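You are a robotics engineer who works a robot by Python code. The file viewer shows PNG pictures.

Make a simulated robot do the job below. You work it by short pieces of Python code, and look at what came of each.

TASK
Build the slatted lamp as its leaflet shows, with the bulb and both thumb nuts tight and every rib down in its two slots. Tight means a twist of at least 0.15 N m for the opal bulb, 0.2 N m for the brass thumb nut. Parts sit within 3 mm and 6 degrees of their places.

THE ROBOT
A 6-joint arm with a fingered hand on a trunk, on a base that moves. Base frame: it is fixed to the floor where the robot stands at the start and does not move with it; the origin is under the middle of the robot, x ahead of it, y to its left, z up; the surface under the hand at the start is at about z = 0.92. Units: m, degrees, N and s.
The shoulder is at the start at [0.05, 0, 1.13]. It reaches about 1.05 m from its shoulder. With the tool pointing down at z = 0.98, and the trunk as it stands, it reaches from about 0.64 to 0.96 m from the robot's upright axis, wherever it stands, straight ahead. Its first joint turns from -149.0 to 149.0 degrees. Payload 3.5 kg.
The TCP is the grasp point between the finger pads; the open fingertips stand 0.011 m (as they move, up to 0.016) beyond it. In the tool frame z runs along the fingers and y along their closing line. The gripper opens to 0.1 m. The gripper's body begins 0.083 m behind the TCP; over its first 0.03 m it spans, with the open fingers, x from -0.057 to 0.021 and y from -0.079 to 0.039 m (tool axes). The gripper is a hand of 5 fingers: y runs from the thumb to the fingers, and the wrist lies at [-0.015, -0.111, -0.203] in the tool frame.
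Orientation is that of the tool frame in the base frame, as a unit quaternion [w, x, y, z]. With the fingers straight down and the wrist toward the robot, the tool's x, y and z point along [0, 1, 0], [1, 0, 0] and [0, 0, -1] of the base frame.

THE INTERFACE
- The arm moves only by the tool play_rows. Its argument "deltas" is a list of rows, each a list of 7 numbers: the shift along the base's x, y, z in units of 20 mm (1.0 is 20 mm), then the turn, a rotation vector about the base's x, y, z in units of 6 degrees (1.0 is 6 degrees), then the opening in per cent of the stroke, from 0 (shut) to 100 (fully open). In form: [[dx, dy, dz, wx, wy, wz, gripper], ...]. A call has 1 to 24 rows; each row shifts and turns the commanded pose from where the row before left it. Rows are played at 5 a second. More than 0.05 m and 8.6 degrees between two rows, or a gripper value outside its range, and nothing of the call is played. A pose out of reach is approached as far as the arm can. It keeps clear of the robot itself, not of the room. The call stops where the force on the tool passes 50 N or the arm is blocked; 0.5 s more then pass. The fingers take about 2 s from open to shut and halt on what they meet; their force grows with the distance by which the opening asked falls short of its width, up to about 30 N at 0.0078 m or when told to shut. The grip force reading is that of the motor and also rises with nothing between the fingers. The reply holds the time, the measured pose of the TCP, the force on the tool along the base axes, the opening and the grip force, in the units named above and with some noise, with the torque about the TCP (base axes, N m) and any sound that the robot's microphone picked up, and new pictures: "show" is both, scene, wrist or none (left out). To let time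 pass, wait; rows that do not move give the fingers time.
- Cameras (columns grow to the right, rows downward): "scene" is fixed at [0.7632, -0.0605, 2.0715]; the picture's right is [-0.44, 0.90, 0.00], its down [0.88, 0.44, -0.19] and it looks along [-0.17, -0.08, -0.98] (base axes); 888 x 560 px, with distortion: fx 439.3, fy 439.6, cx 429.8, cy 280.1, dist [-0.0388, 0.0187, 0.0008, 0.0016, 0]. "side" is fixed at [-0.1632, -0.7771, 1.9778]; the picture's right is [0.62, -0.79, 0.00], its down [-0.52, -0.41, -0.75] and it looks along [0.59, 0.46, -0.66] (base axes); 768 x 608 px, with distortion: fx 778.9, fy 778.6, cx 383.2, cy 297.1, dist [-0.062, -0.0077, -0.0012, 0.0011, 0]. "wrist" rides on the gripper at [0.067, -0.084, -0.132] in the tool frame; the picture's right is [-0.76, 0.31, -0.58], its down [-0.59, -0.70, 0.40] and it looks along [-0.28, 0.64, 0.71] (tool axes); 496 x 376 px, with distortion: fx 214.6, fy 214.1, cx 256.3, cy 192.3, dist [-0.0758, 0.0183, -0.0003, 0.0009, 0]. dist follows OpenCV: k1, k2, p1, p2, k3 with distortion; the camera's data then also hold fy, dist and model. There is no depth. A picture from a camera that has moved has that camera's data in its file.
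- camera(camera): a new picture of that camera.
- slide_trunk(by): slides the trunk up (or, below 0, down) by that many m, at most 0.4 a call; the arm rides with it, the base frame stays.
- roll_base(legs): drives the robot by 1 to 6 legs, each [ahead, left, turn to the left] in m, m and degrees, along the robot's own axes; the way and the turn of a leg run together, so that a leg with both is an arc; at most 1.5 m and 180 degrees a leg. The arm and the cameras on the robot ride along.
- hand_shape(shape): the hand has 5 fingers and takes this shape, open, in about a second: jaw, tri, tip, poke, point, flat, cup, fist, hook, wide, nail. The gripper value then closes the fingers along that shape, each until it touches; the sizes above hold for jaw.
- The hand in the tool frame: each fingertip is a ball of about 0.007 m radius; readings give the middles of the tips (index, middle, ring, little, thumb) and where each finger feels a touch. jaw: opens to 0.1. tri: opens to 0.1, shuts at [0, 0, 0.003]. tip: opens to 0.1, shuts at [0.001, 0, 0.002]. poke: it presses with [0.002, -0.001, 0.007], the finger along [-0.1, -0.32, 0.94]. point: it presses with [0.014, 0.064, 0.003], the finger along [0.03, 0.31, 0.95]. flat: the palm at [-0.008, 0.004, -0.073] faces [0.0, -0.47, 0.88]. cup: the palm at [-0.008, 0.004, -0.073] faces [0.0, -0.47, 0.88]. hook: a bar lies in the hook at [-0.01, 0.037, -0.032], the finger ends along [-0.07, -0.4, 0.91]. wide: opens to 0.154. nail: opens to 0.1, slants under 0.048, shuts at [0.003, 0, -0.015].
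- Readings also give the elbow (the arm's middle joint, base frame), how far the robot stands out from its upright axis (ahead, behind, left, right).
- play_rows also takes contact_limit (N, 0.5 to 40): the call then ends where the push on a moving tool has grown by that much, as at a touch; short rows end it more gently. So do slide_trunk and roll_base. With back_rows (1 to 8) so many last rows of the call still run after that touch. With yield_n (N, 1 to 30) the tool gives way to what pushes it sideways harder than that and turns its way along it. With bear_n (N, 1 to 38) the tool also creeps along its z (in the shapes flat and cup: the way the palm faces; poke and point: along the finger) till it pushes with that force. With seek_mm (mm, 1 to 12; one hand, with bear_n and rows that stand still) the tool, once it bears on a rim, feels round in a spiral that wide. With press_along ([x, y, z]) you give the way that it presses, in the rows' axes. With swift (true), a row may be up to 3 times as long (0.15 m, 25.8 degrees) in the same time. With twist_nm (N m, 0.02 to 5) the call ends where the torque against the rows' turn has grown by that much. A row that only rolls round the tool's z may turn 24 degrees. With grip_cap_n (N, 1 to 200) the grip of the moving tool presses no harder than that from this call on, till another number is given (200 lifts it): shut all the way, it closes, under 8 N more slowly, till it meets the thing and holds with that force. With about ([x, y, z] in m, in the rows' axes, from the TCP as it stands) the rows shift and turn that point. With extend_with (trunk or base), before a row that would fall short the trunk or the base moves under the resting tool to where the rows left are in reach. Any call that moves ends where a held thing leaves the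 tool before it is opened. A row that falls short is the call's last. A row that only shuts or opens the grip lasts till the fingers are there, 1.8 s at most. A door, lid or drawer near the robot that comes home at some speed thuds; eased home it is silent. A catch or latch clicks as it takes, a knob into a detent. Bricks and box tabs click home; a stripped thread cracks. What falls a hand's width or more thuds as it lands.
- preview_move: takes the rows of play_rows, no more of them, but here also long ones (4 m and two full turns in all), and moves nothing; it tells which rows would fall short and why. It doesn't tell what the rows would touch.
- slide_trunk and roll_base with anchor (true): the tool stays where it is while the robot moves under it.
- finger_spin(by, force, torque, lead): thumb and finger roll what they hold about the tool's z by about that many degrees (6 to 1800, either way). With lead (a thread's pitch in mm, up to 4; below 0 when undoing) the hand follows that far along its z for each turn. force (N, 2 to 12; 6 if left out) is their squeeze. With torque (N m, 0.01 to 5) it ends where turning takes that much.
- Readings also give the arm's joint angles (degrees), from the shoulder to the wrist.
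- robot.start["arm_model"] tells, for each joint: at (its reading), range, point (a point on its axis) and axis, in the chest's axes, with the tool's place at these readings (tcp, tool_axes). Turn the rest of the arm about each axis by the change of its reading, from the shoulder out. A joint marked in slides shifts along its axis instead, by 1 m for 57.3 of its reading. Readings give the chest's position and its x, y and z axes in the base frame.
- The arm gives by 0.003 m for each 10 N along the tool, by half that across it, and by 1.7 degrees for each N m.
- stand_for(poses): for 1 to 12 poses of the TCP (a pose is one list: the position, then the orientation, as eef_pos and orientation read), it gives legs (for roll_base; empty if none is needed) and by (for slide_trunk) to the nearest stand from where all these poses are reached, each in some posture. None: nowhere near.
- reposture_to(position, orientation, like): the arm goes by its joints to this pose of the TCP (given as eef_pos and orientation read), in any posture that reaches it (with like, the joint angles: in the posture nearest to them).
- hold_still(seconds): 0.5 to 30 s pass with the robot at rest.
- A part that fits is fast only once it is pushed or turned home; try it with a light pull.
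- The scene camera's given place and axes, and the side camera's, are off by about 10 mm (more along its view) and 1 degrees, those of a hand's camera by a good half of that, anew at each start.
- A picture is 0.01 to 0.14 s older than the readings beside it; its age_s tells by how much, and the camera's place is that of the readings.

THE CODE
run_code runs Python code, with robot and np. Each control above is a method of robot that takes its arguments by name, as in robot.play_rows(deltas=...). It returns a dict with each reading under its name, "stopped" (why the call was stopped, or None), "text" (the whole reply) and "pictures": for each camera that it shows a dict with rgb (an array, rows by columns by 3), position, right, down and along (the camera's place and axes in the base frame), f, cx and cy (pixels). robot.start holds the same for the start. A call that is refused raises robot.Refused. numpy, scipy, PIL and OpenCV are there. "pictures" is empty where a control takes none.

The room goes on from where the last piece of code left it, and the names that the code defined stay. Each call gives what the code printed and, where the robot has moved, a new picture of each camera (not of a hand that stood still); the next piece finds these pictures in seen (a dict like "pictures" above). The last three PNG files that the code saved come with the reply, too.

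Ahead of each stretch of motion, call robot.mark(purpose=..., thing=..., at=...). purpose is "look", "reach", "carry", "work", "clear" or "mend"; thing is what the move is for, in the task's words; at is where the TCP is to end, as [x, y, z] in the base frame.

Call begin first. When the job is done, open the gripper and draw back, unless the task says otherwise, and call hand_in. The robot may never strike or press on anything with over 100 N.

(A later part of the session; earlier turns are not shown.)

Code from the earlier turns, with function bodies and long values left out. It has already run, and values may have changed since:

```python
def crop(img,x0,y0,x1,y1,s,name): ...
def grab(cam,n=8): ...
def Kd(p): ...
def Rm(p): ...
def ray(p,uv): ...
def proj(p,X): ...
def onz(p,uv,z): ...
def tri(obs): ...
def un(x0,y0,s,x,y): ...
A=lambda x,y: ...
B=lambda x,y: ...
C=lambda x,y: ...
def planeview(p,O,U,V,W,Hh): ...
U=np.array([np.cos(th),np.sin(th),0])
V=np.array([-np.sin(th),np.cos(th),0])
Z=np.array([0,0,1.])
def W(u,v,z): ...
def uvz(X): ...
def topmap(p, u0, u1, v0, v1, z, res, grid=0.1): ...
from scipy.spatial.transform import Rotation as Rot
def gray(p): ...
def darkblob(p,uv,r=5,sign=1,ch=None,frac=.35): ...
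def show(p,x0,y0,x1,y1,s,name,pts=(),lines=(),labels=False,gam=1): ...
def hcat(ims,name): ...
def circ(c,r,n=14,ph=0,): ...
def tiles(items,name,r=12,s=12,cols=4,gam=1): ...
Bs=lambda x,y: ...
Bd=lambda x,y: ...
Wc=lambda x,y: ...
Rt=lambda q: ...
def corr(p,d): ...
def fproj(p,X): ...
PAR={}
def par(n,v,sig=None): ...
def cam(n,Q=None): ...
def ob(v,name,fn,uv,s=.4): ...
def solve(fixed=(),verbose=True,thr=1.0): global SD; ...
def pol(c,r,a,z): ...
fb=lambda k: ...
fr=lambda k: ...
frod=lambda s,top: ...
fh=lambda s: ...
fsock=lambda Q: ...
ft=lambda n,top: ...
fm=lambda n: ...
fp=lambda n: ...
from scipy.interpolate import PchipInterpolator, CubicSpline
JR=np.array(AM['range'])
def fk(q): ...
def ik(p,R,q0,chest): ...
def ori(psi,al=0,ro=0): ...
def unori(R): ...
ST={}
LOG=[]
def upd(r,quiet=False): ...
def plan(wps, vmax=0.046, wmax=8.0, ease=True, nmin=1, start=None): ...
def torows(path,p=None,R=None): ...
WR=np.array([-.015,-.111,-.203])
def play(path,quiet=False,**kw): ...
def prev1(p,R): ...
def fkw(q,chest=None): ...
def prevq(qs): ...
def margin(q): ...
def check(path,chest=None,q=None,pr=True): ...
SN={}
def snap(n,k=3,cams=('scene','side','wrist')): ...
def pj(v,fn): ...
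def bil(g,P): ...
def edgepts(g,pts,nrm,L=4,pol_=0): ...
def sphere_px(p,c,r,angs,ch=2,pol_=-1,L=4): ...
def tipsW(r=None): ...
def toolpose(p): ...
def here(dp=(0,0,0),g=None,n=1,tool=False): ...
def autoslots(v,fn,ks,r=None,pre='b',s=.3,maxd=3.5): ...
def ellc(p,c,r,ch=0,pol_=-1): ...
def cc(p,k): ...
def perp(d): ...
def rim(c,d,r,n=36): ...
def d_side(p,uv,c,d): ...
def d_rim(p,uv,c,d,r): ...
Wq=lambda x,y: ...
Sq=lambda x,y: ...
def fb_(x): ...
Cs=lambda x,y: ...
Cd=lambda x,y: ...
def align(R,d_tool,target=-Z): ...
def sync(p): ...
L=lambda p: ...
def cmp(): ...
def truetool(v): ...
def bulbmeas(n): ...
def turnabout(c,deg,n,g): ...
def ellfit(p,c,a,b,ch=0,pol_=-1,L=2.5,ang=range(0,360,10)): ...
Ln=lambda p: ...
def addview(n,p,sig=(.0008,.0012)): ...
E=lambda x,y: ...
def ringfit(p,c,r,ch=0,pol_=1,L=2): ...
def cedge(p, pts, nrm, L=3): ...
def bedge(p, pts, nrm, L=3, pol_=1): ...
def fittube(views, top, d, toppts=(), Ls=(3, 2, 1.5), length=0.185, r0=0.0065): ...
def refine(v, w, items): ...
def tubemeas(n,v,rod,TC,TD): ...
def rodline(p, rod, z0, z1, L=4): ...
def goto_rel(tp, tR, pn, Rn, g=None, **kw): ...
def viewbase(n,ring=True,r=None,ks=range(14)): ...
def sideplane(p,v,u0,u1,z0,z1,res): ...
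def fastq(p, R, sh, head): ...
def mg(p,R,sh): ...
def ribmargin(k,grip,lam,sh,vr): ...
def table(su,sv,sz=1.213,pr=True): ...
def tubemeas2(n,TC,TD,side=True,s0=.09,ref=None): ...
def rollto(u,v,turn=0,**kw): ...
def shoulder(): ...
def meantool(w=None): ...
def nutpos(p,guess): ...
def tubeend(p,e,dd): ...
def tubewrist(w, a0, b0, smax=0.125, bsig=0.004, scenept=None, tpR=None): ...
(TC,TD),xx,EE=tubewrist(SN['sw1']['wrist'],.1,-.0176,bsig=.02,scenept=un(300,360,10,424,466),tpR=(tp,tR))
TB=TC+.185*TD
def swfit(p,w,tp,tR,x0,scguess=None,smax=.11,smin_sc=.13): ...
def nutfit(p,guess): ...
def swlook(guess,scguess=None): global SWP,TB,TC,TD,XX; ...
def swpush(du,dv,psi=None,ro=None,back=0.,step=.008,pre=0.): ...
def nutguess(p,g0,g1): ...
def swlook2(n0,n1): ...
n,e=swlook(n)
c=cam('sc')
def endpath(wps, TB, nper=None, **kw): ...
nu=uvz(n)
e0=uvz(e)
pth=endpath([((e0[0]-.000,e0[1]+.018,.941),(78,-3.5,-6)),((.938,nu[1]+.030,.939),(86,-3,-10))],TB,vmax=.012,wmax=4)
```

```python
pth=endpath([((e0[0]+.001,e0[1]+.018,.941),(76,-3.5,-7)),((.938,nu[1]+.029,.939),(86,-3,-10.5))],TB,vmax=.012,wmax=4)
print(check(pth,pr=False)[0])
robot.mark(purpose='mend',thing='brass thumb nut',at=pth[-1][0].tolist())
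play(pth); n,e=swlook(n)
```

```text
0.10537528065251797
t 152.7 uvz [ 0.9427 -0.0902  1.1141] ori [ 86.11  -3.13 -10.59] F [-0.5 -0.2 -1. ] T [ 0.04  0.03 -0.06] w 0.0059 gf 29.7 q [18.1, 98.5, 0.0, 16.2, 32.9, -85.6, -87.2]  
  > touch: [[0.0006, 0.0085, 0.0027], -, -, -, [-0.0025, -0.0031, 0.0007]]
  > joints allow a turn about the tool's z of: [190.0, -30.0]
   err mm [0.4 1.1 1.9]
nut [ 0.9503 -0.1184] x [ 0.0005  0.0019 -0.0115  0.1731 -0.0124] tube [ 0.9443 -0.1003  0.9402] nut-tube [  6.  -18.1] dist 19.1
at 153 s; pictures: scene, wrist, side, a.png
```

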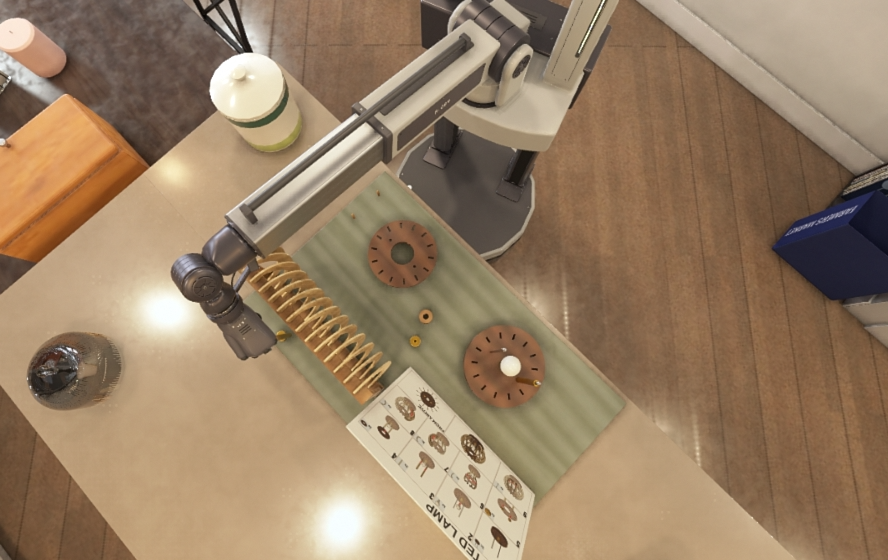

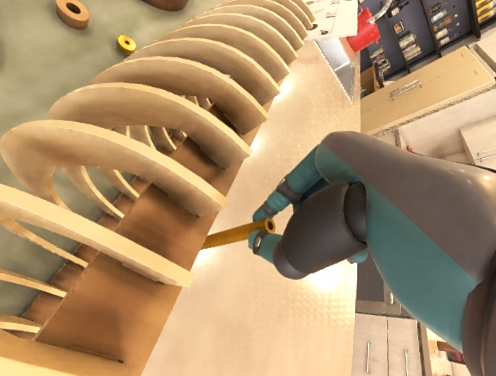

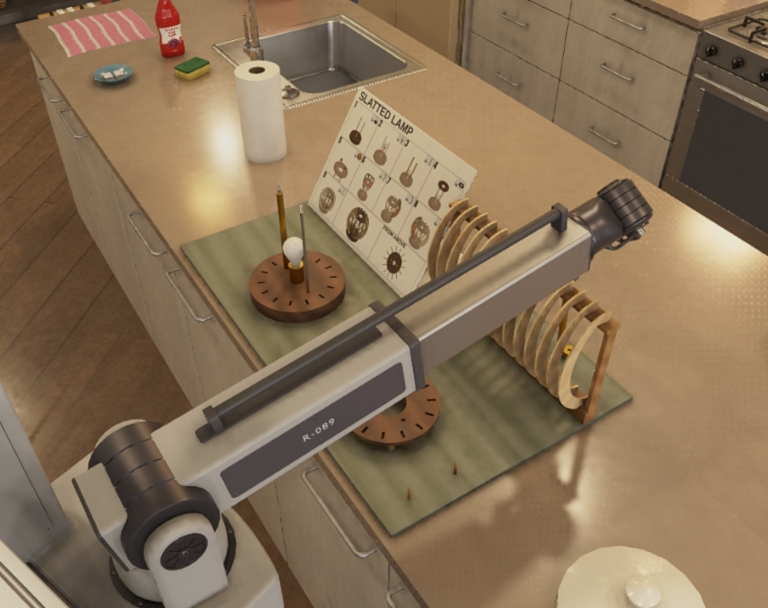

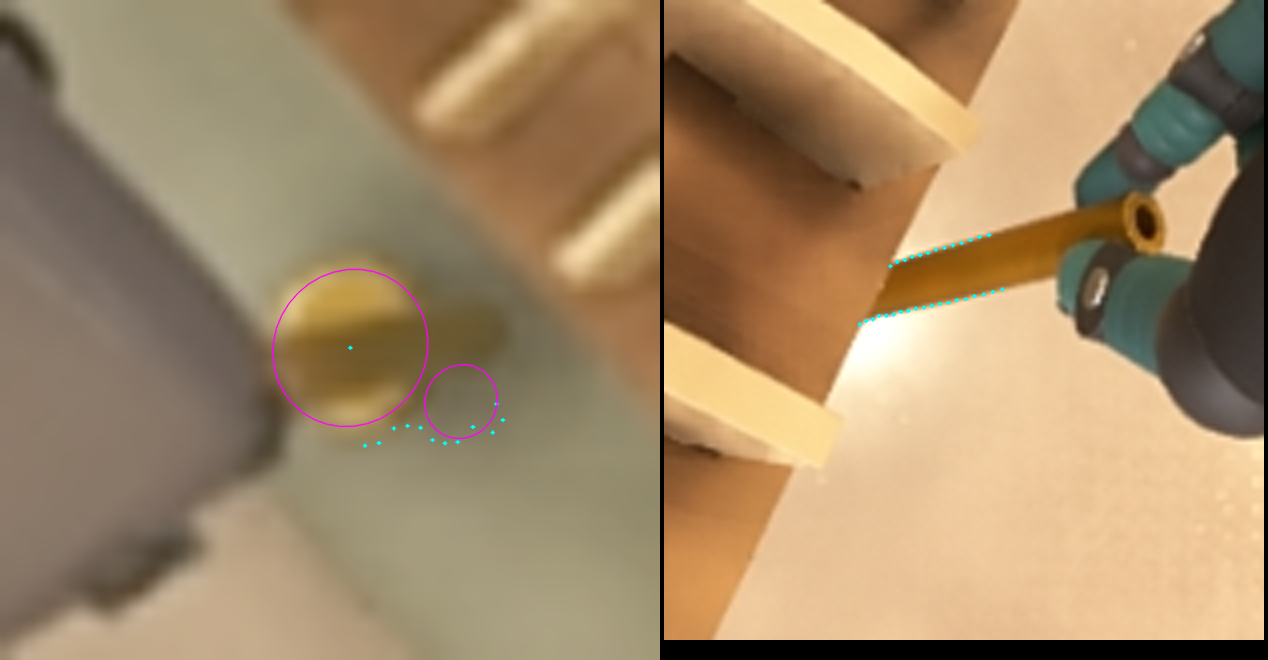

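```python
q=fproj(cam('sc'),n)[0]; g=un(int(q[0]-22),int(q[1]-22),15,472,332); print(g,uvz(onz(cam('sc'),g,.938)))
n,e=swlook(n,g)
sd=grab('side',6); cs=cc(sd,'side'); q2=fproj(cs,n)[0]
show(sd,q2[0]-30,q2[1]-60,q2[0]+30,q2[1]+20,11,'b.png',[q2],[fproj(cs,rim(n,Z,.013)),fproj(cs,rim(e,Z,.0061)),fproj(cs,np.array([e,e-SWP[3]@TD*.1]))]);
```

```text
[289.     334.6667] [ 0.9357 -0.108   0.938 ]
nut [ 0.9505 -0.1186] x [ 0.0003  0.0022 -0.0106  0.2224 -0.058 ] tube [ 0.936  -0.107   0.9401] nut-tube [ 14.5 -11.6] dist 18.5
at 153 s; pictures: a.png, b.png
```

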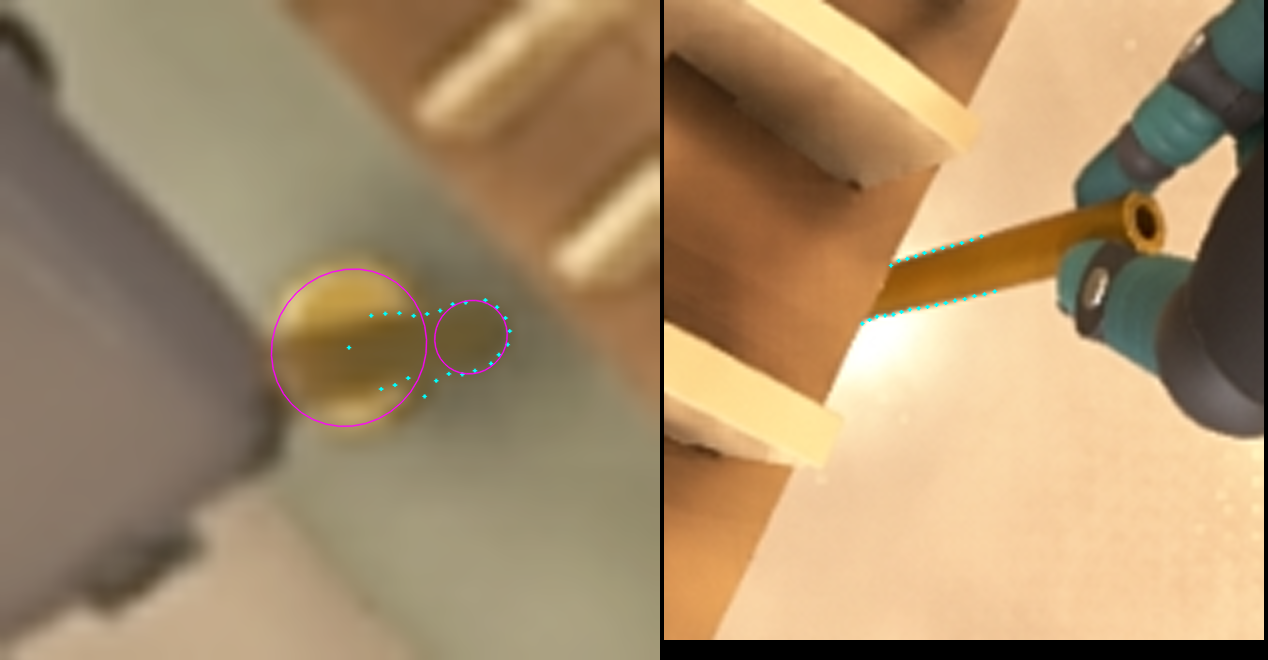

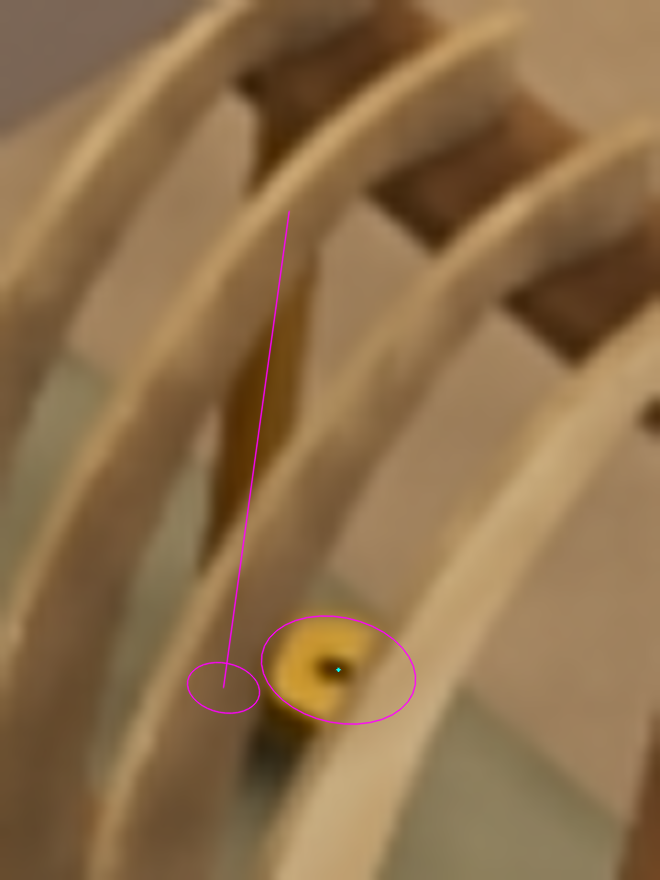

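```python
p0=uvz(ST['cp']); o=unori(ST['cR'])
pth=plan([(p0+[.001,.012,0],o,0),(p0+[.014,.018,-.002],o+[0,1.5,0],0)],vmax=.009)
robot.mark(purpose='mend',thing='brass thumb nut',at=pth[-1][0].tolist())
play(pth); n,e=swlook(n)
sd=grab('side',4); cs=cc(sd,'side'); q2=fproj(cs,n)[0]
show(sd,q2[0]-30,q2[1]-60,q2[0]+30,q2[1]+20,8,'b.png',[q2],[fproj(cs,rim(n,Z,.013)),fproj(cs,rim(e,Z,.0061)),fproj(cs,np.array([e,e-SWP[3]@TD*.1]))]);
```

```text
t 154.2 uvz [ 0.9566 -0.0723  1.1113] ori [ 86.22  -1.7  -10.76] F [ 0.5 -0.2 -1.6] T [-0.01 -0.04 -0.03] w 0.0067 gf 30.1 q [17.2, 98.0, 0.0, 17.0, 34.3, -84.5, -87.0]  
  > touch: [[0.0021, 0.0091, 0.0034], -, -, -, [0.0052, -0.0035, 0.0023]]
  > joints allow a turn about the tool's z of: [180.0, -20.0]
   err mm [0.2 1.  1.1]
nut [ 0.9523 -0.1191] x [ 0.0033  0.0033 -0.0113  0.1803  0.0334] tube [ 0.9548 -0.0683  0.9366] nut-tube [ -2.5 -50.8] dist 50.8
at 154 s; pictures: scene, wrist, side, a.png, b.png
```

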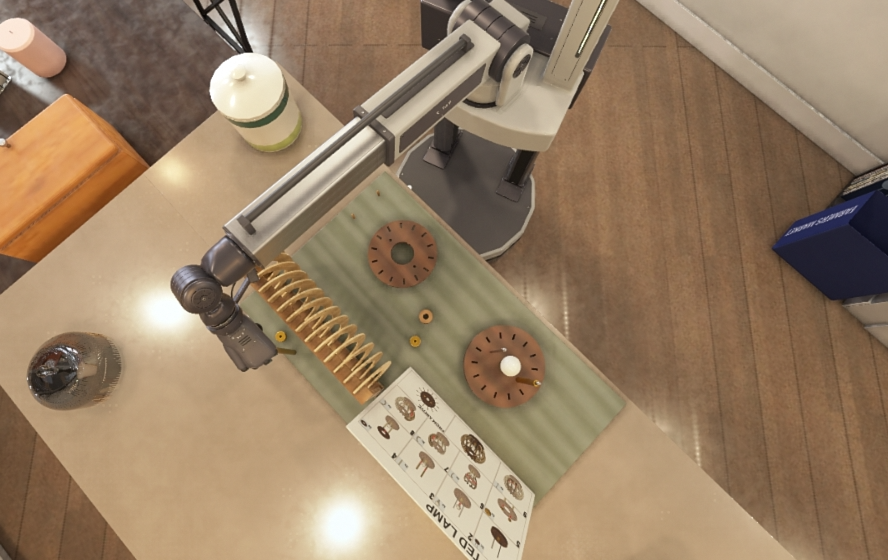

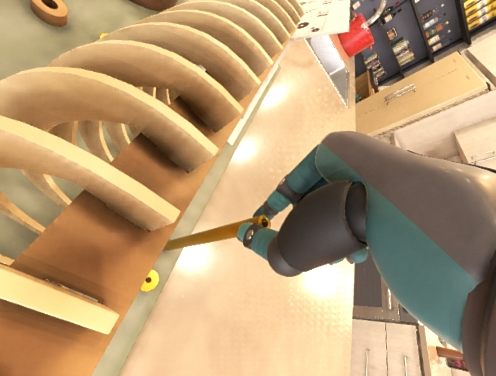

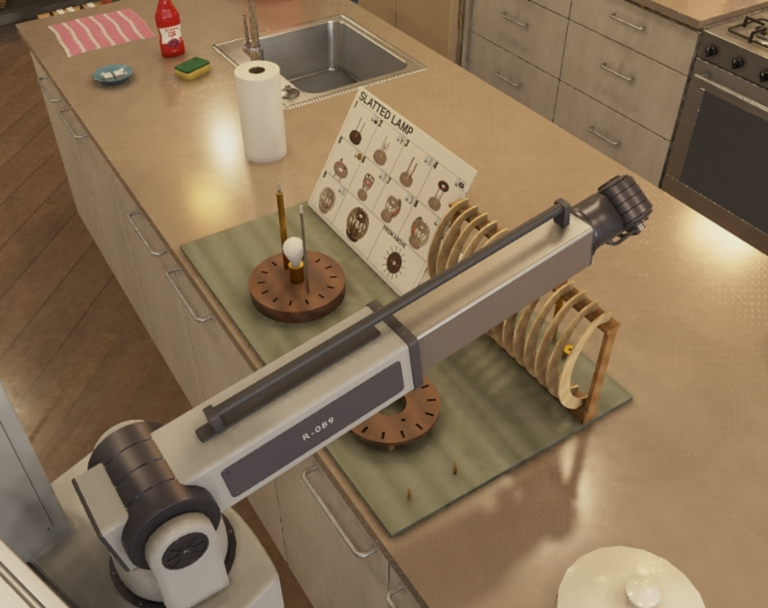

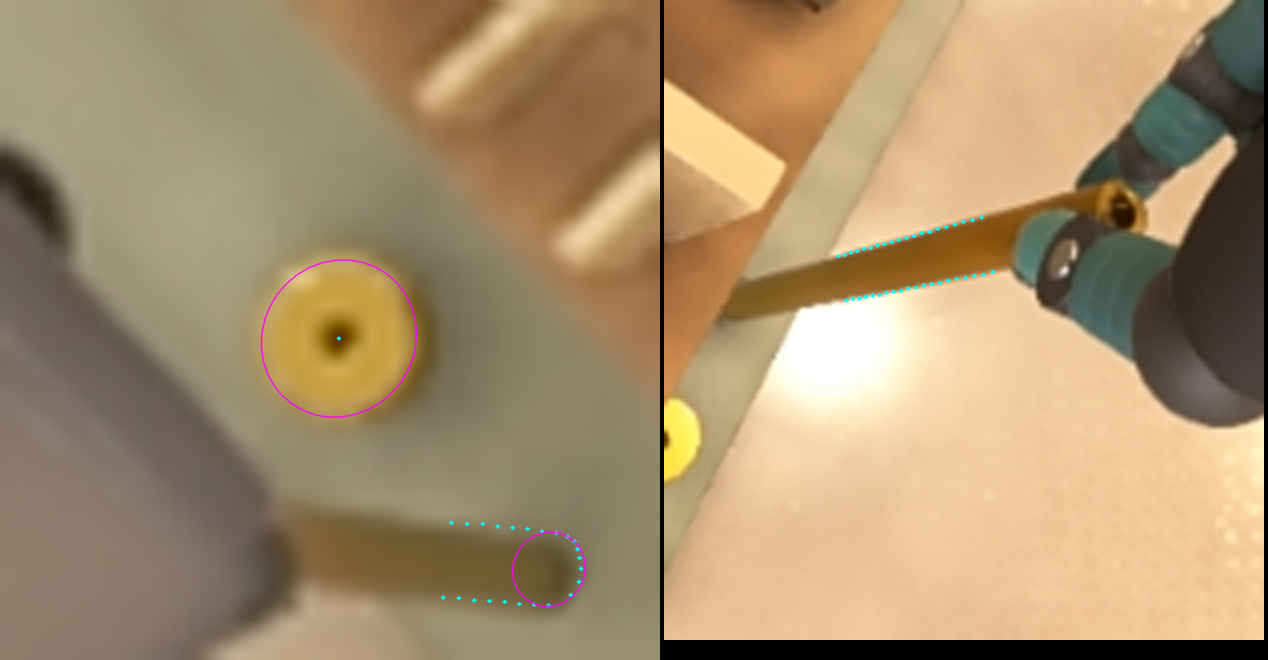

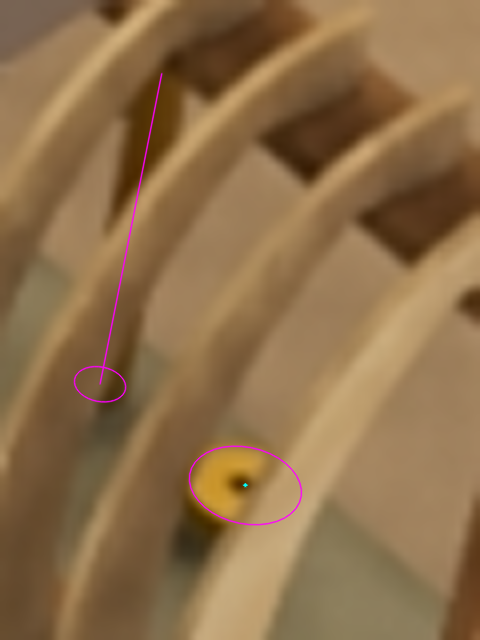

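```python
def swgo(du,dv,dz=0,o=None,step=.008):
    # move the tube's free end by (du,dv,dz), straight
    o0=unori(ST['cR']); o1=o0 if o is None else np.array(o,float); e0=ST['cp']+ST['cR']@TB0; k=int(np.ceil(np.hypot(du,dv)/step)); pth=[]
    for i in range(1,k+1):
        s=i/k; so=min(1,2*s); R=ori(*(o0+(o1-o0)*so)); pth.append((e0+W(du*s,dv*s,dz*so)-R@TB0,R,0))
    tx=robot.preview_move(deltas=torows(pth))['text']
    if not tx.startswith('every'): print(tx); return None
    return pth
TB0=TB.copy()
pth=swgo(-.0038,-.068,-.001,(86,-3,-10.7))
robot.mark(purpose='work',thing='brass thumb nut',at=pth[-1][0].tolist())
play(pth); n,e=swlook2(n,n-V*.04)
```

```text
t 156.6 uvz [ 0.9522 -0.1321  1.1099] ori [ 85.89  -3.23 -10.61] F [-0.2  0.3  0. ] T [0.05 0.04 0.04] w 0.0 gf 30.2 q [21.1, 98.2, 0.0, 16.8, 33.4, -86.9, -89.7] STOP: stopped in row 9: the held thing left the tool; the commanded pose is now the measured one
  > joints allow a turn about the tool's z of: [190.0, -20.0]
  > heard: thud
  > stopped in row 9: the held thing left the tool; the commanded pose is now the measured one
   err mm [-0.1  4.7  0.7]
Traceback (most recent call last):
  File "code82", line 5, in swlook2
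    p=grab('scene',2); return swlook(nutguess(p,n0,n1))
                              ~~~~~~^^^^^^^^^^^^^^^^^^^
  File "code71", line 33, in swlook
    (TC,TD),XX,EE,ES=swfit(p,w,tp,tR,XX,scguess); TB=TC+.185*TD; e=tp+tR@TB; c=cam('sc')
                     ~~~~~^^^^^^^^^^^^^^^^^^^^^^
  File "code71", line 21, in swfit
    x=least_squares(f,x,x_scale=1e-3,loss='soft_l1').x
      ~~~~~~~~~~~~~^^^^^^^^^^^^^^^^^^^^^^^^^^^^^^^^^
  File "code71", line 15, in f
    c,d=un_(x); cW=wp+wR@c; n=np.cross(wR@d,D); n/=np.linalg.norm(n,axis=1)[:,None]
                              ~~~~~~~~^^^^^^^^
ValueError: incompatible dimensions for cross product
(dimension must be 2 or 3)
at 157 s; pictures: scene, wrist, side
```

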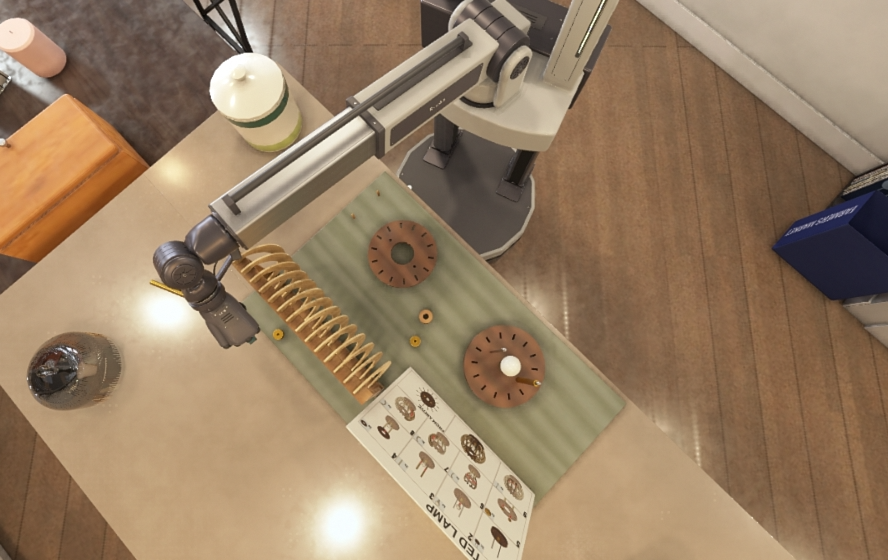

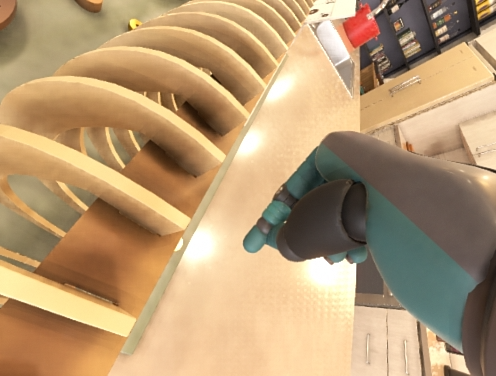

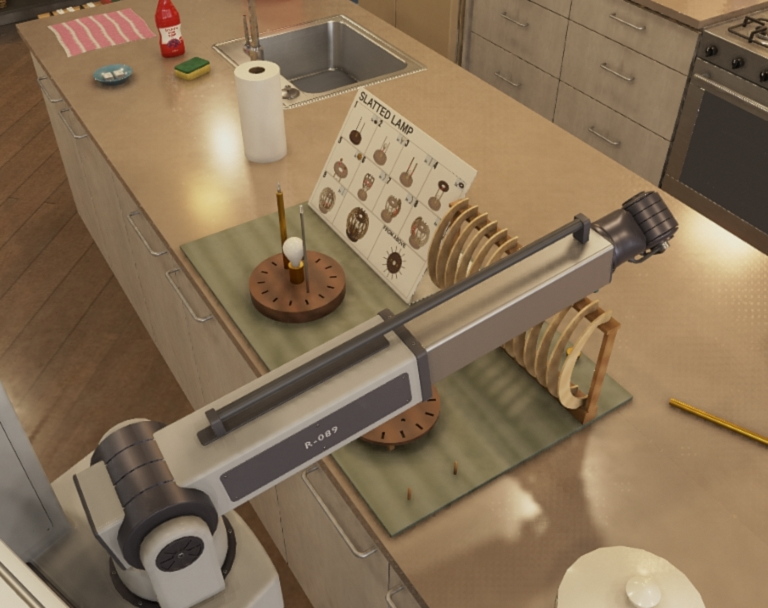

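```python
s=snap('drop',4)
print(s['side'].get('age_s'))
hcat([show(s['scene'],110,230,330,380,4,None),show(s['side'],560,330,768,480,4,None)],'a.png')
a=grab('side',1); b=grab('side',1); print(np.abs(a['rgb'].astype(int)-b['rgb']).max())
n=nutfit(s['scene'],nutguess(s['scene'],n,n-V*.04)); print(uvz(n))
cs=cc(s['side'],'side'); c=cam('sc')
print(uvz(onz(cs,(671,402),.927)),uvz(onz(cs,(767,439),.927)),uvz(onz(c,(151,282),.927)),uvz(onz(c,(184,295),.927)))
```

```text
0.101
5
[ 0.9533 -0.1278  0.9462]
[ 1.027  -0.3052  0.927 ] [ 1.1014 -0.4561  0.927 ] [ 1.1037 -0.4722  0.927 ] [ 1.0635 -0.3827  0.927 ]
at 157 s; pictures: a.png
```

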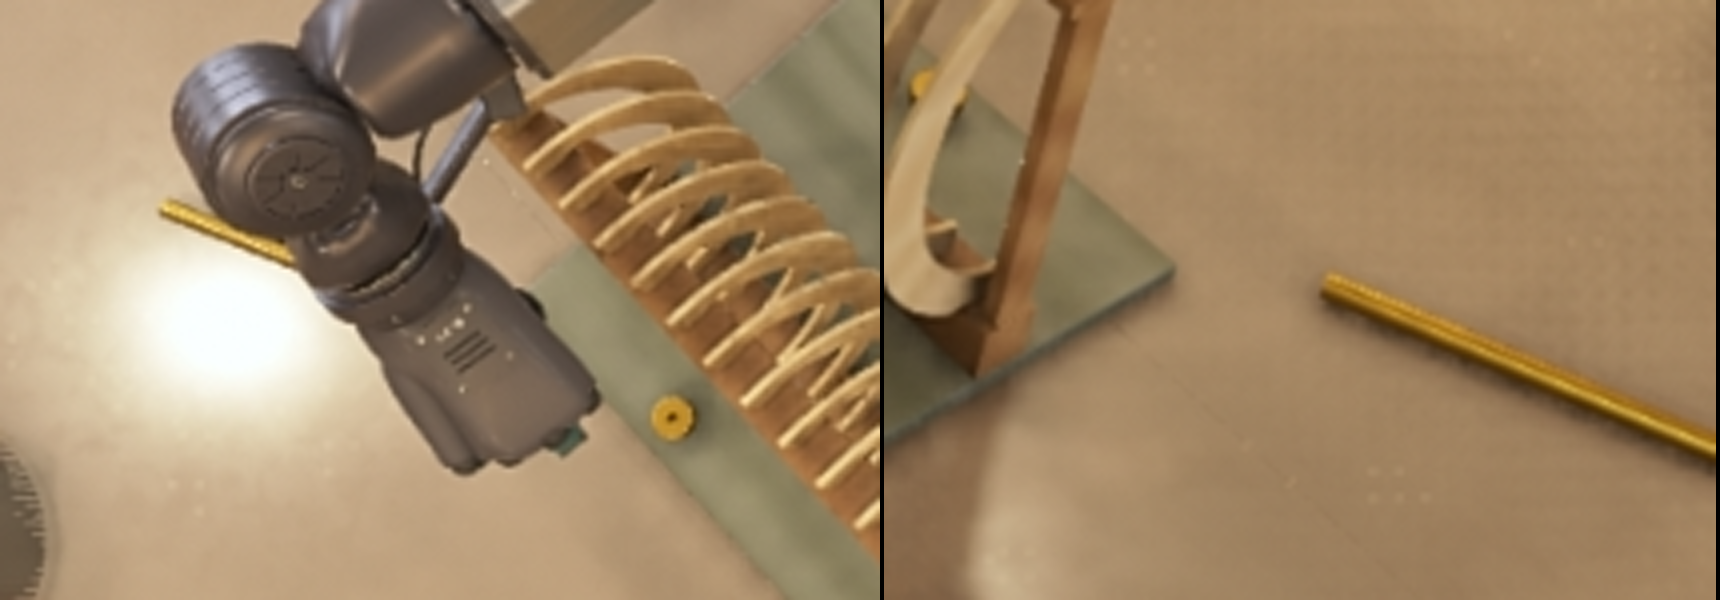

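```python
for l in LOG:
    if l.get('shape')=='tri': print(l['time'],l['width'],l['grip_force'],np.round(np.array(l['fingertips'])*1e3,1).tolist())
print(JR, WR)
def Rside(azh,up=1):
    # hand level, tool x up; azh = azimuth of the fingers (tool z)
    z=np.cos(np.radians(azh))*U+np.sin(np.radians(azh))*V; x=Z*up; return np.array([x,np.cross(z,x),z]).T
rodR=frod(-1,True)(PAR); print('rodR',uvz(rodR))
for sv in(-.3,-.34,-.38):
    sh=W(.159,sv,1.207)
    print(sv,'pick',[(s_,round(mg(W(1.027+.4187*s_,-.305-.908*s_,.932),ori(24.7,0,0),sh),1)) for s_ in(.03,.045,.06)])
    for z in(1.32,1.10): print('   rod z',z,[(a,int(mg(W(*uvz(rodR)[:2],z),Rside(a),sh))) for a in range(0,140,15)])
print(fastq(W(*uvz(rodR)[:2],1.32),Rside(60),W(.159,-.34,1.207),0),fastq(W(1.046,-.346,.932),ori(24.7),W(.159,-.34,1.207),0))
```

```text
87.0 0.0985 0.2 [[7.9, 56.2, 0.3], [-8.6, 53.3, 3.8], [-22.4, -16.2, -40.3], [-32.9, -16.3, -49.1], [-0.4, -58.9, 2.9]]
90.9 0.0342 0.0 [[8.5, 26.0, 4.1], [-9.1, 26.0, 4.7], [-23.6, -17.5, -41.3], [-32.9, -16.3, -49.1], [-0.1, -27.3, 3.6]]
93.3 0.0091 5.3 [[9.3, 12.3, 3.4], [-8.8, 8.2, 4.1], [-23.8, -16.7, -40.6], [-32.9, -16.3, -49.1], [0.4, -13.1, 2.7]]
94.2 0.0059 8.6 [[9.4, 14.0, 2.3], [-8.1, 2.1, 2.1], [-23.1, -19.2, -50.7], [-30.7, -17.9, -58.9], [0.3, -6.7, 1.5]]
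95.7 0.0 11.5 [[9.7, 12.0, 4.0], [-10.3, -0.9, 2.3], [-23.3, -19.8, -55.3], [-31.4, -16.8, -62.7], [0.0, -7.0, 2.2]]
100.4 0.0017 11.9 [[9.6, 12.5, 3.5], [-8.6, 0.4, 3.3], [-23.3, -19.8, -55.3], [-31.4, -16.8, -62.7], [0.9, -4.5, 1.7]]
101.1 0.0017 12.4 [[9.6, 12.5, 3.5], [-8.6, 0.4, 3.3], [-23.3, -19.8, -55.3], [-31.4, -16.8, -62.7], [0.9, -4.5, 1.7]]
102.4 0.0021 12.3 [[9.6, 12.5, 3.5], [-8.6, 0.4, 3.3], [-23.3, -19.8, -55.3], [-31.4, -16.8, -62.7], [0.9, -4.5, 1.7]]
104.2 0.0017 11.5 [[9.6, 12.5, 3.5], [-8.6, 0.4, 3.3], [-23.3, -19.8, -55.3], [-31.4, -16.8, -62.7], [0.9, -4.5, 1.7]]
106.7 0.0019 12.3 [[9.6, 12.5, 3.5], [-8.6, 0.4, 3.3], [-23.3, -19.8, -55.3], [-31.4, -16.8, -62.7], [1.4, -5.7, 2.2]]
108.2 0.0019 12.3 [[9.6, 12.5, 3.5], [-8.6, 0.4, 3.3], [-23.3, -19.8, -55.3], [-31.4, -16.8, -62.7], [1.4, -5.7, 2.2]]
110.6 0.032 0.0 [[9.1, 23.6, 4.2], [-8.8, 23.1, 3.4], [-22.3, -15.7, -40.8], [-33.1, -16.2, -48.9], [0.3, -24.0, 2.1]]
114.1 0.0375 0.1 [[8.8, 25.8, 3.9], [-9.1, 26.4, 3.9], [-22.3, -15.7, -40.8], [-33.1, -16.2, -48.9], [0.2, -26.5, 2.7]]
116.7 0.0375 0.0 [[8.8, 25.8, 3.9], [-9.1, 26.4, 3.9], [-22.3, -15.7, -40.8], [-33.1, -16.2, -48.9], [0.2, -26.5, 2.7]]
[[-147.  147.]
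 [  38.  138.]
 [   0.    0.]
 [   0.   19.]
 [-164.  164.]
 [-115.  115.]
 [-172.  172.]] [-0.015 -0.111 -0.203]
rodR [0.6133 0.2775 1.1692]
-0.3 pick [(0.03, np.float64(4.8)), (0.045, np.float64(2.5)), (0.06, np.float64(0.2))]
   rod z 1.32 [(0, 0), (15, 0), (30, 1), (45, 3), (60, 9), (75, 9), (90, 10), (105, 17), (120, 29), (135, 39)]
   rod z 1.1 [(0, 1), (15, 2), (30, 3), (45, 6), (60, 12), (75, 11), (90, 6), (105, 19), (120, 31), (135, 41)]
-0.34 pick [(0.03, np.float64(5.8)), (0.045, np.float64(3.7)), (0.06, np.float64(1.6))]
   rod z 1.32 [(0, 0), (15, 0), (30, 0), (45, 2), (60, 7), (75, 19), (90, 19), (105, 25), (120, 36), (135, 39)]
   rod z 1.1 [(0, 1), (15, 1), (30, 2), (45, 5), (60, 10), (75, 20), (90, -3), (105, 26), (120, 38), (135, 41)]
-0.38 pick [(0.03, np.float64(6.3)), (0.045, np.float64(4.4)), (0.06, np.float64(2.5))]
   rod z 1.32 [(0, 0), (15, 0), (30, 0), (45, 2), (60, 5), (75, 17), (90, 28), (105, 33), (120, 39), (135, 36)]
   rod z 1.1 [(0, -1), (15, 1), (30, 2), (45, 4), (60, 9), (75, 22), (90, -15), (105, 34), (120, 40), (135, 35)]
[-43.6973  99.9338   0.       5.0639  78.2076 -40.5956 164.6266] [ 23.7619  84.8262   0.      18.2614 -21.488  -53.6708 -37.4468]
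at 157 s; pictures: none, as the robot has not moved
```

```python
def planR(wps,vmax=.046,wmax=8.0,ease=True,nmin=1,start=None):
    # wps: (base position, R, grip); smooth path through them
    p0,R0_,g0=start or (ST['cp'],ST['cR'],ST['g']); Ps=[p0]+[w[0] for w in wps]; Rs=Rot.from_matrix([R0_]+[w[1] for w in wps]); gs=[g0]+[w[2] for w in wps]
    Rm_=Rs.mean(); rv=np.degrees((Rs*Rm_.inv()).as_rotvec()); K=np.c_[np.array(Ps),rv,gs]
    seg=[max(np.linalg.norm(b[:3]-a[:3])/vmax,np.linalg.norm(b[3:6]-a[3:6])/wmax,.05) for a,b in zip(K[:-1],K[1:])]
    t=np.r_[0,np.cumsum(seg)]; sp=PchipInterpolator(t,K) if len(K)>2 else (lambda s:K[0]+np.outer(np.atleast_1d(s)/t[-1],K[1]-K[0]))
    ts=np.linspace(0,t[-1],400); X=sp(ts); RR=Rot.from_rotvec(np.radians(X[:,3:6]))*Rm_
    c=np.r_[0,np.cumsum(np.maximum(np.maximum(np.linalg.norm(np.diff(X[:,:3],axis=0),axis=1)/vmax,np.degrees((RR[1:]*RR[:-1].inv()).magnitude())/wmax),1e-6))]
    n=max(int(np.ceil(c[-1]+(1.0 if ease and c[-1]>1.5 else 0))),nmin); w=np.ones(n)
    if ease and n>=3: w[0]=.6; w[-1]=.4
    s=np.interp(np.cumsum(w)/w.sum()*c[-1],c,ts); X=sp(s)
    return [(x[:3],(Rot.from_rotvec(np.radians(x[3:6]))*Rm_).as_matrix(),float(np.clip(x[6],0,100))) for x in X]
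robot.mark(purpose='mend',thing='tube',at=(ST['p']-V*.14).tolist())
rollto(.113,-.3545)
upd(robot.hand_shape(shape='tri')); ST['g']=100
s=snap('t3',4)
hcat([show(s['scene'],110,200,330,380,4,None),show(s['side'],560,330,768,480,4,None)],'a.png')
```

```text
t 158.4 uvz [ 0.9528 -0.2732  1.1104] ori [ 85.87  -3.23 -10.63] F [ 0.4 -0.6 -0.1] T [0.03 0.01 0.01] w 0.0 gf 29.7 q [21.2, 98.2, 0.0, 16.8, 33.4, -86.9, -89.7]  
leg [-0.046 -0.133  0.   ] robot uv [ 0.1145 -0.3584] -0.0 shoulder [ 0.1587 -0.3411  1.208 ]
t 159.3 uvz [ 0.9526 -0.2723  1.1102] ori [ 85.87  -3.23 -10.63] F [-0.3  0.5 -0.7] T [-0.03  0.01  0.02] w 0.0947 gf 0.0 q [21.2, 98.2, 0.0, 16.7, 33.4, -86.9, -89.7]
at 159 s; pictures: scene, wrist, side, a.png
```

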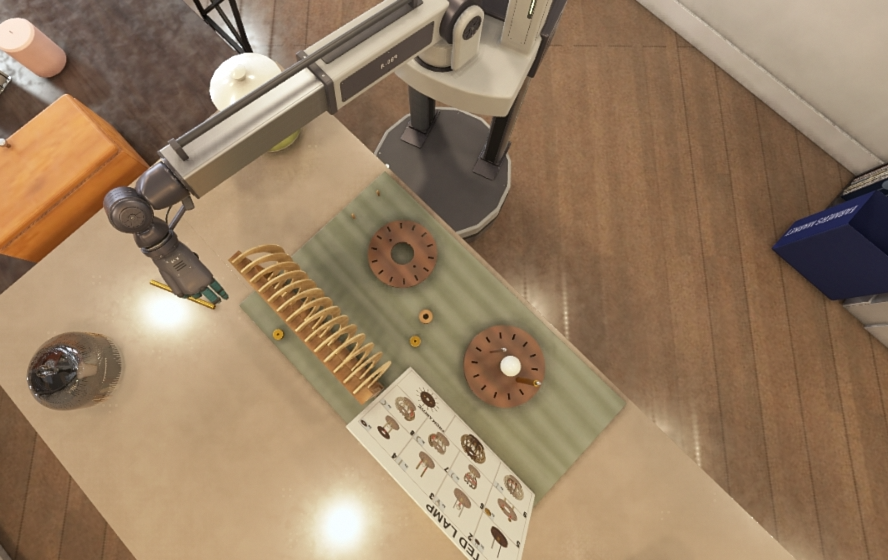

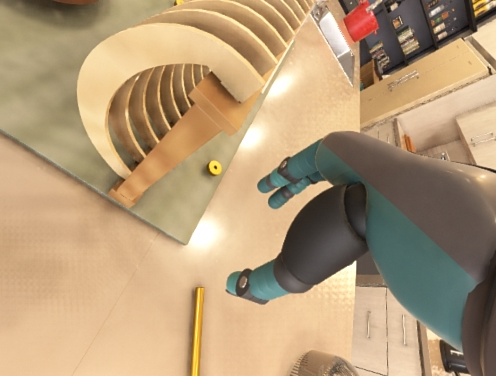

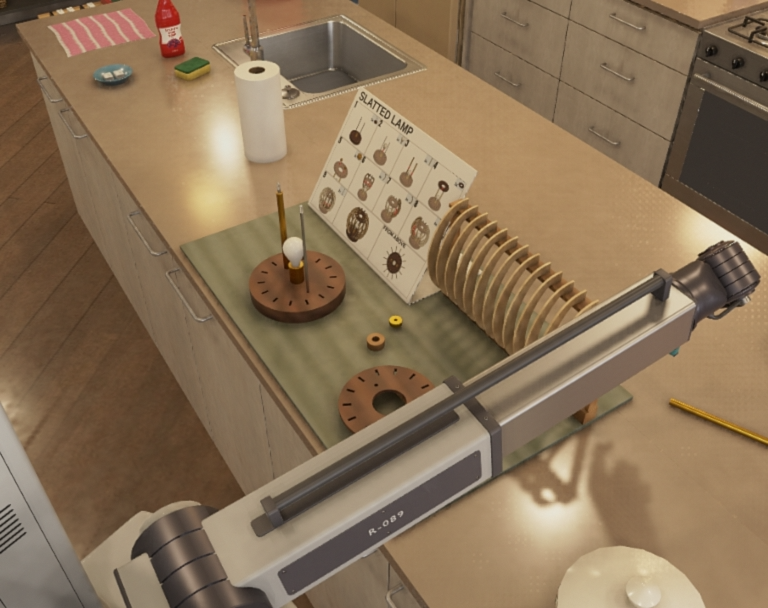

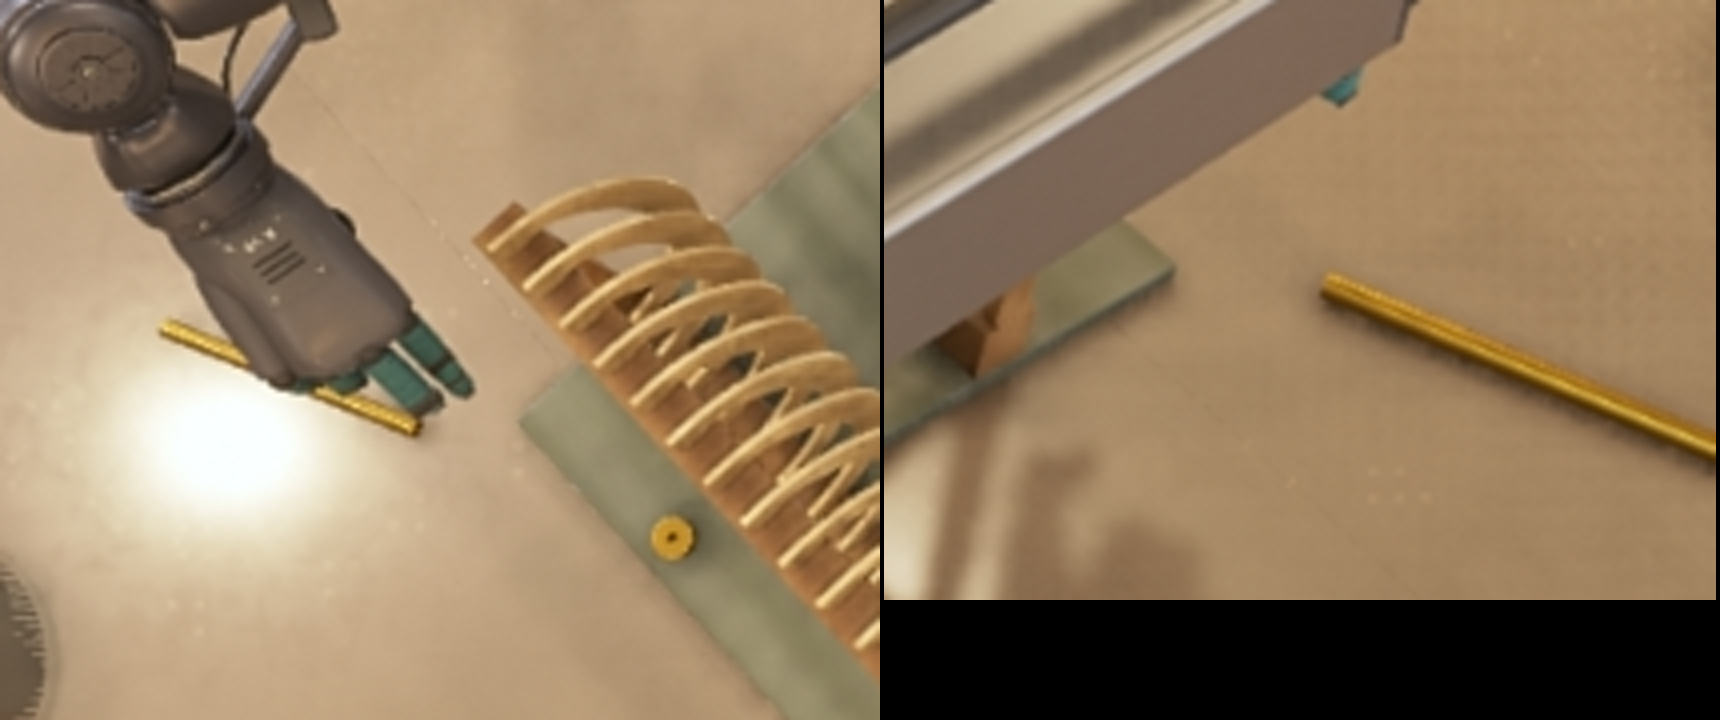

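```python
s=SN['t3']; cw=cc(s['wrist'],'wrist'); cs=cc(s['side'],'side'); c=dict(cam('sc'),rgb=s['scene']['rgb'])
hcat([show(s['wrist'],170,270,230,376,8,None),show(s['wrist'],90,40,280,250,4,None)],'a.png')
pe=un(110,200,4,418,428); pf=un(110,200,4,162,326); ps=un(560,330,4,1326-884,286)
print(tri([(c,pe),(cs,ps),(cw,(200,288))]), uvz(tri([(c,pe),(cs,ps),(cw,(200,288))])[0]))
for z in(.927,.93): print(z,uvz(onz(c,pe,z)),uvz(onz(c,pf,z)),uvz(onz(cs,ps,z)),uvz(onz(cw,(200,288),z)),uvz(onz(cw,(196,374),z)))
```

```text
(array([ 0.8729, -0.6215,  0.9269]), [array([-0.32,  0.  ]), array([0.39, 0.15]), array([-0.24, -0.95])]) [ 1.0277 -0.3034  0.9269]
0.927 [ 1.0271 -0.3028  0.927 ] [ 1.1039 -0.4758  0.927 ] [ 1.0273 -0.3029  0.927 ] [ 1.0286 -0.3045  0.927 ] [ 1.0749 -0.406   0.927 ]
0.93 [ 1.0263 -0.3015  0.93  ] [ 1.1029 -0.474   0.93  ] [ 1.0246 -0.3042  0.93  ] [ 1.0269 -0.3049  0.93  ] [ 1.0728 -0.4054  0.93  ]
at 159 s; pictures: a.png
```

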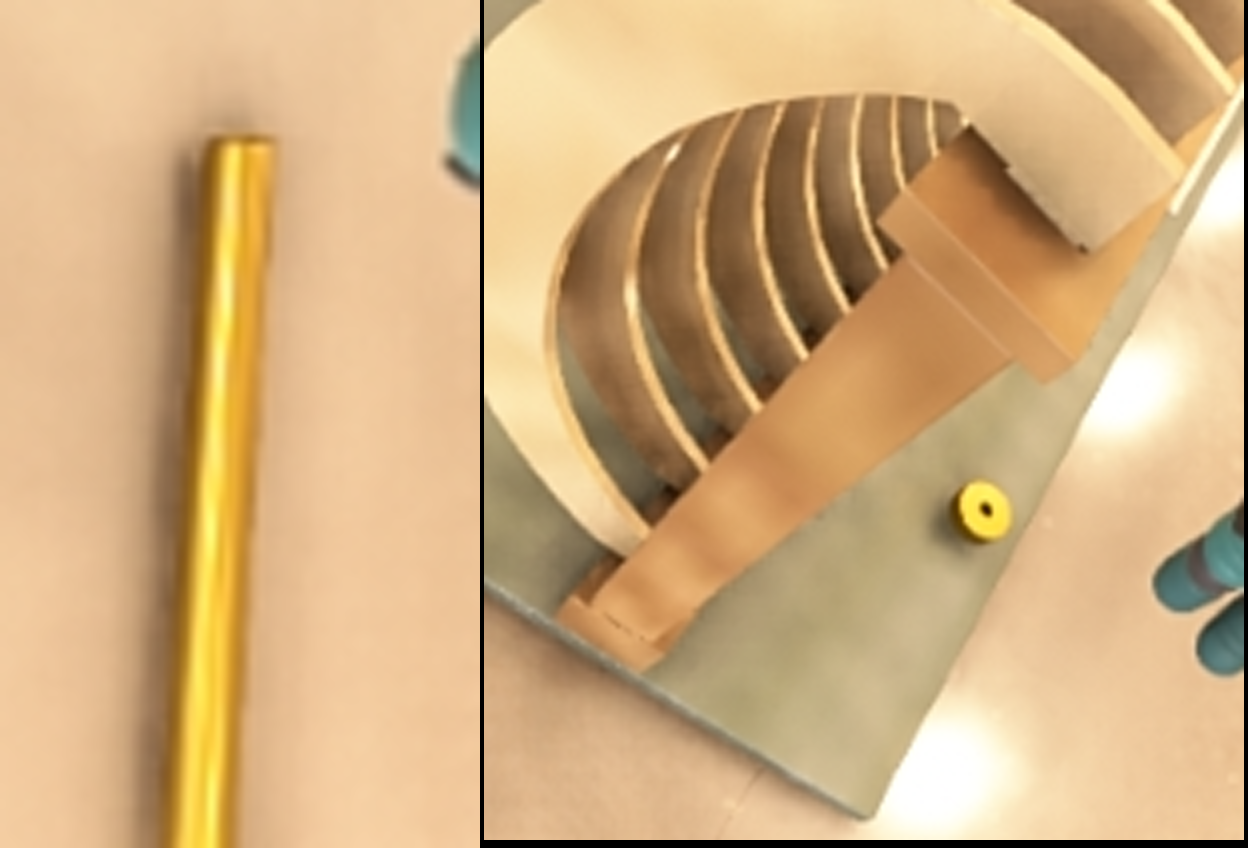

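```python
T0=W(1.0277,-.3034,.927); TDIR=W(np.cos(np.radians(-65.8)),np.sin(np.radians(-65.8)),0); G=T0+.075*TDIR; g=uvz(G)
pth=plan([((.985,-.325,1.07),(62,0,-4),70),((g[0]-.004,g[1],.99),(30,2.5,0),40),((g[0],g[1],.957),(24.2,2.5,0),30)])
print(check(pth,pr=False)[0],len(pth),mg(W(g[0],g[1],.931),ori(24.2,2.5),shoulder())); tx=robot.preview_move(deltas=torows(pth+[(W(g[0],g[1],.931),ori(24.2,2.5),30)]))['text']; print(tx)
if tx.startswith('every'):
    robot.mark(purpose='mend',thing='tube',at=W(g[0],g[1],.932).tolist()); play(pth)
    s=snap('t4',3); cw=cc(s['wrist'],'wrist'); ax=np.array([T0+TDIR*a for a in np.linspace(0,.185,12)]); 
    show(s['wrist'],60,60,420,376,3,'a.png',fproj(cw,np.array([ST['p']+ST['R']@np.array(t) for t in ST['r']['fingertips']])),[fproj(cw,ax)])
```

```text
1.3514053127920236 9 1.8850032655645954
every row is in reach
fingertips at the last pose, as now bent (base frame): [[0.928, -0.682, 0.931], [0.928, -0.699, 0.928], [0.863, -0.721, 0.973], [0.864, -0.73, 0.981], [0.83, -0.702, 0.925]]
t 161.6 uvz [ 1.0571 -0.3724  0.9572] ori [23.95  2.6   0.05] F [-0.5 -0.8  0. ] T [0.03 0.02 0.02] w 0.0327 gf 6.3 q [25.7, 86.2, 0.0, 18.5, 24.0, -53.4, -39.4]  
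  > joints allow a turn about the tool's z of: [70.0, -10.0]
   err mm [-1.3 -0.6  0.2]
at 162 s; pictures: scene, wrist, side, a.png
```

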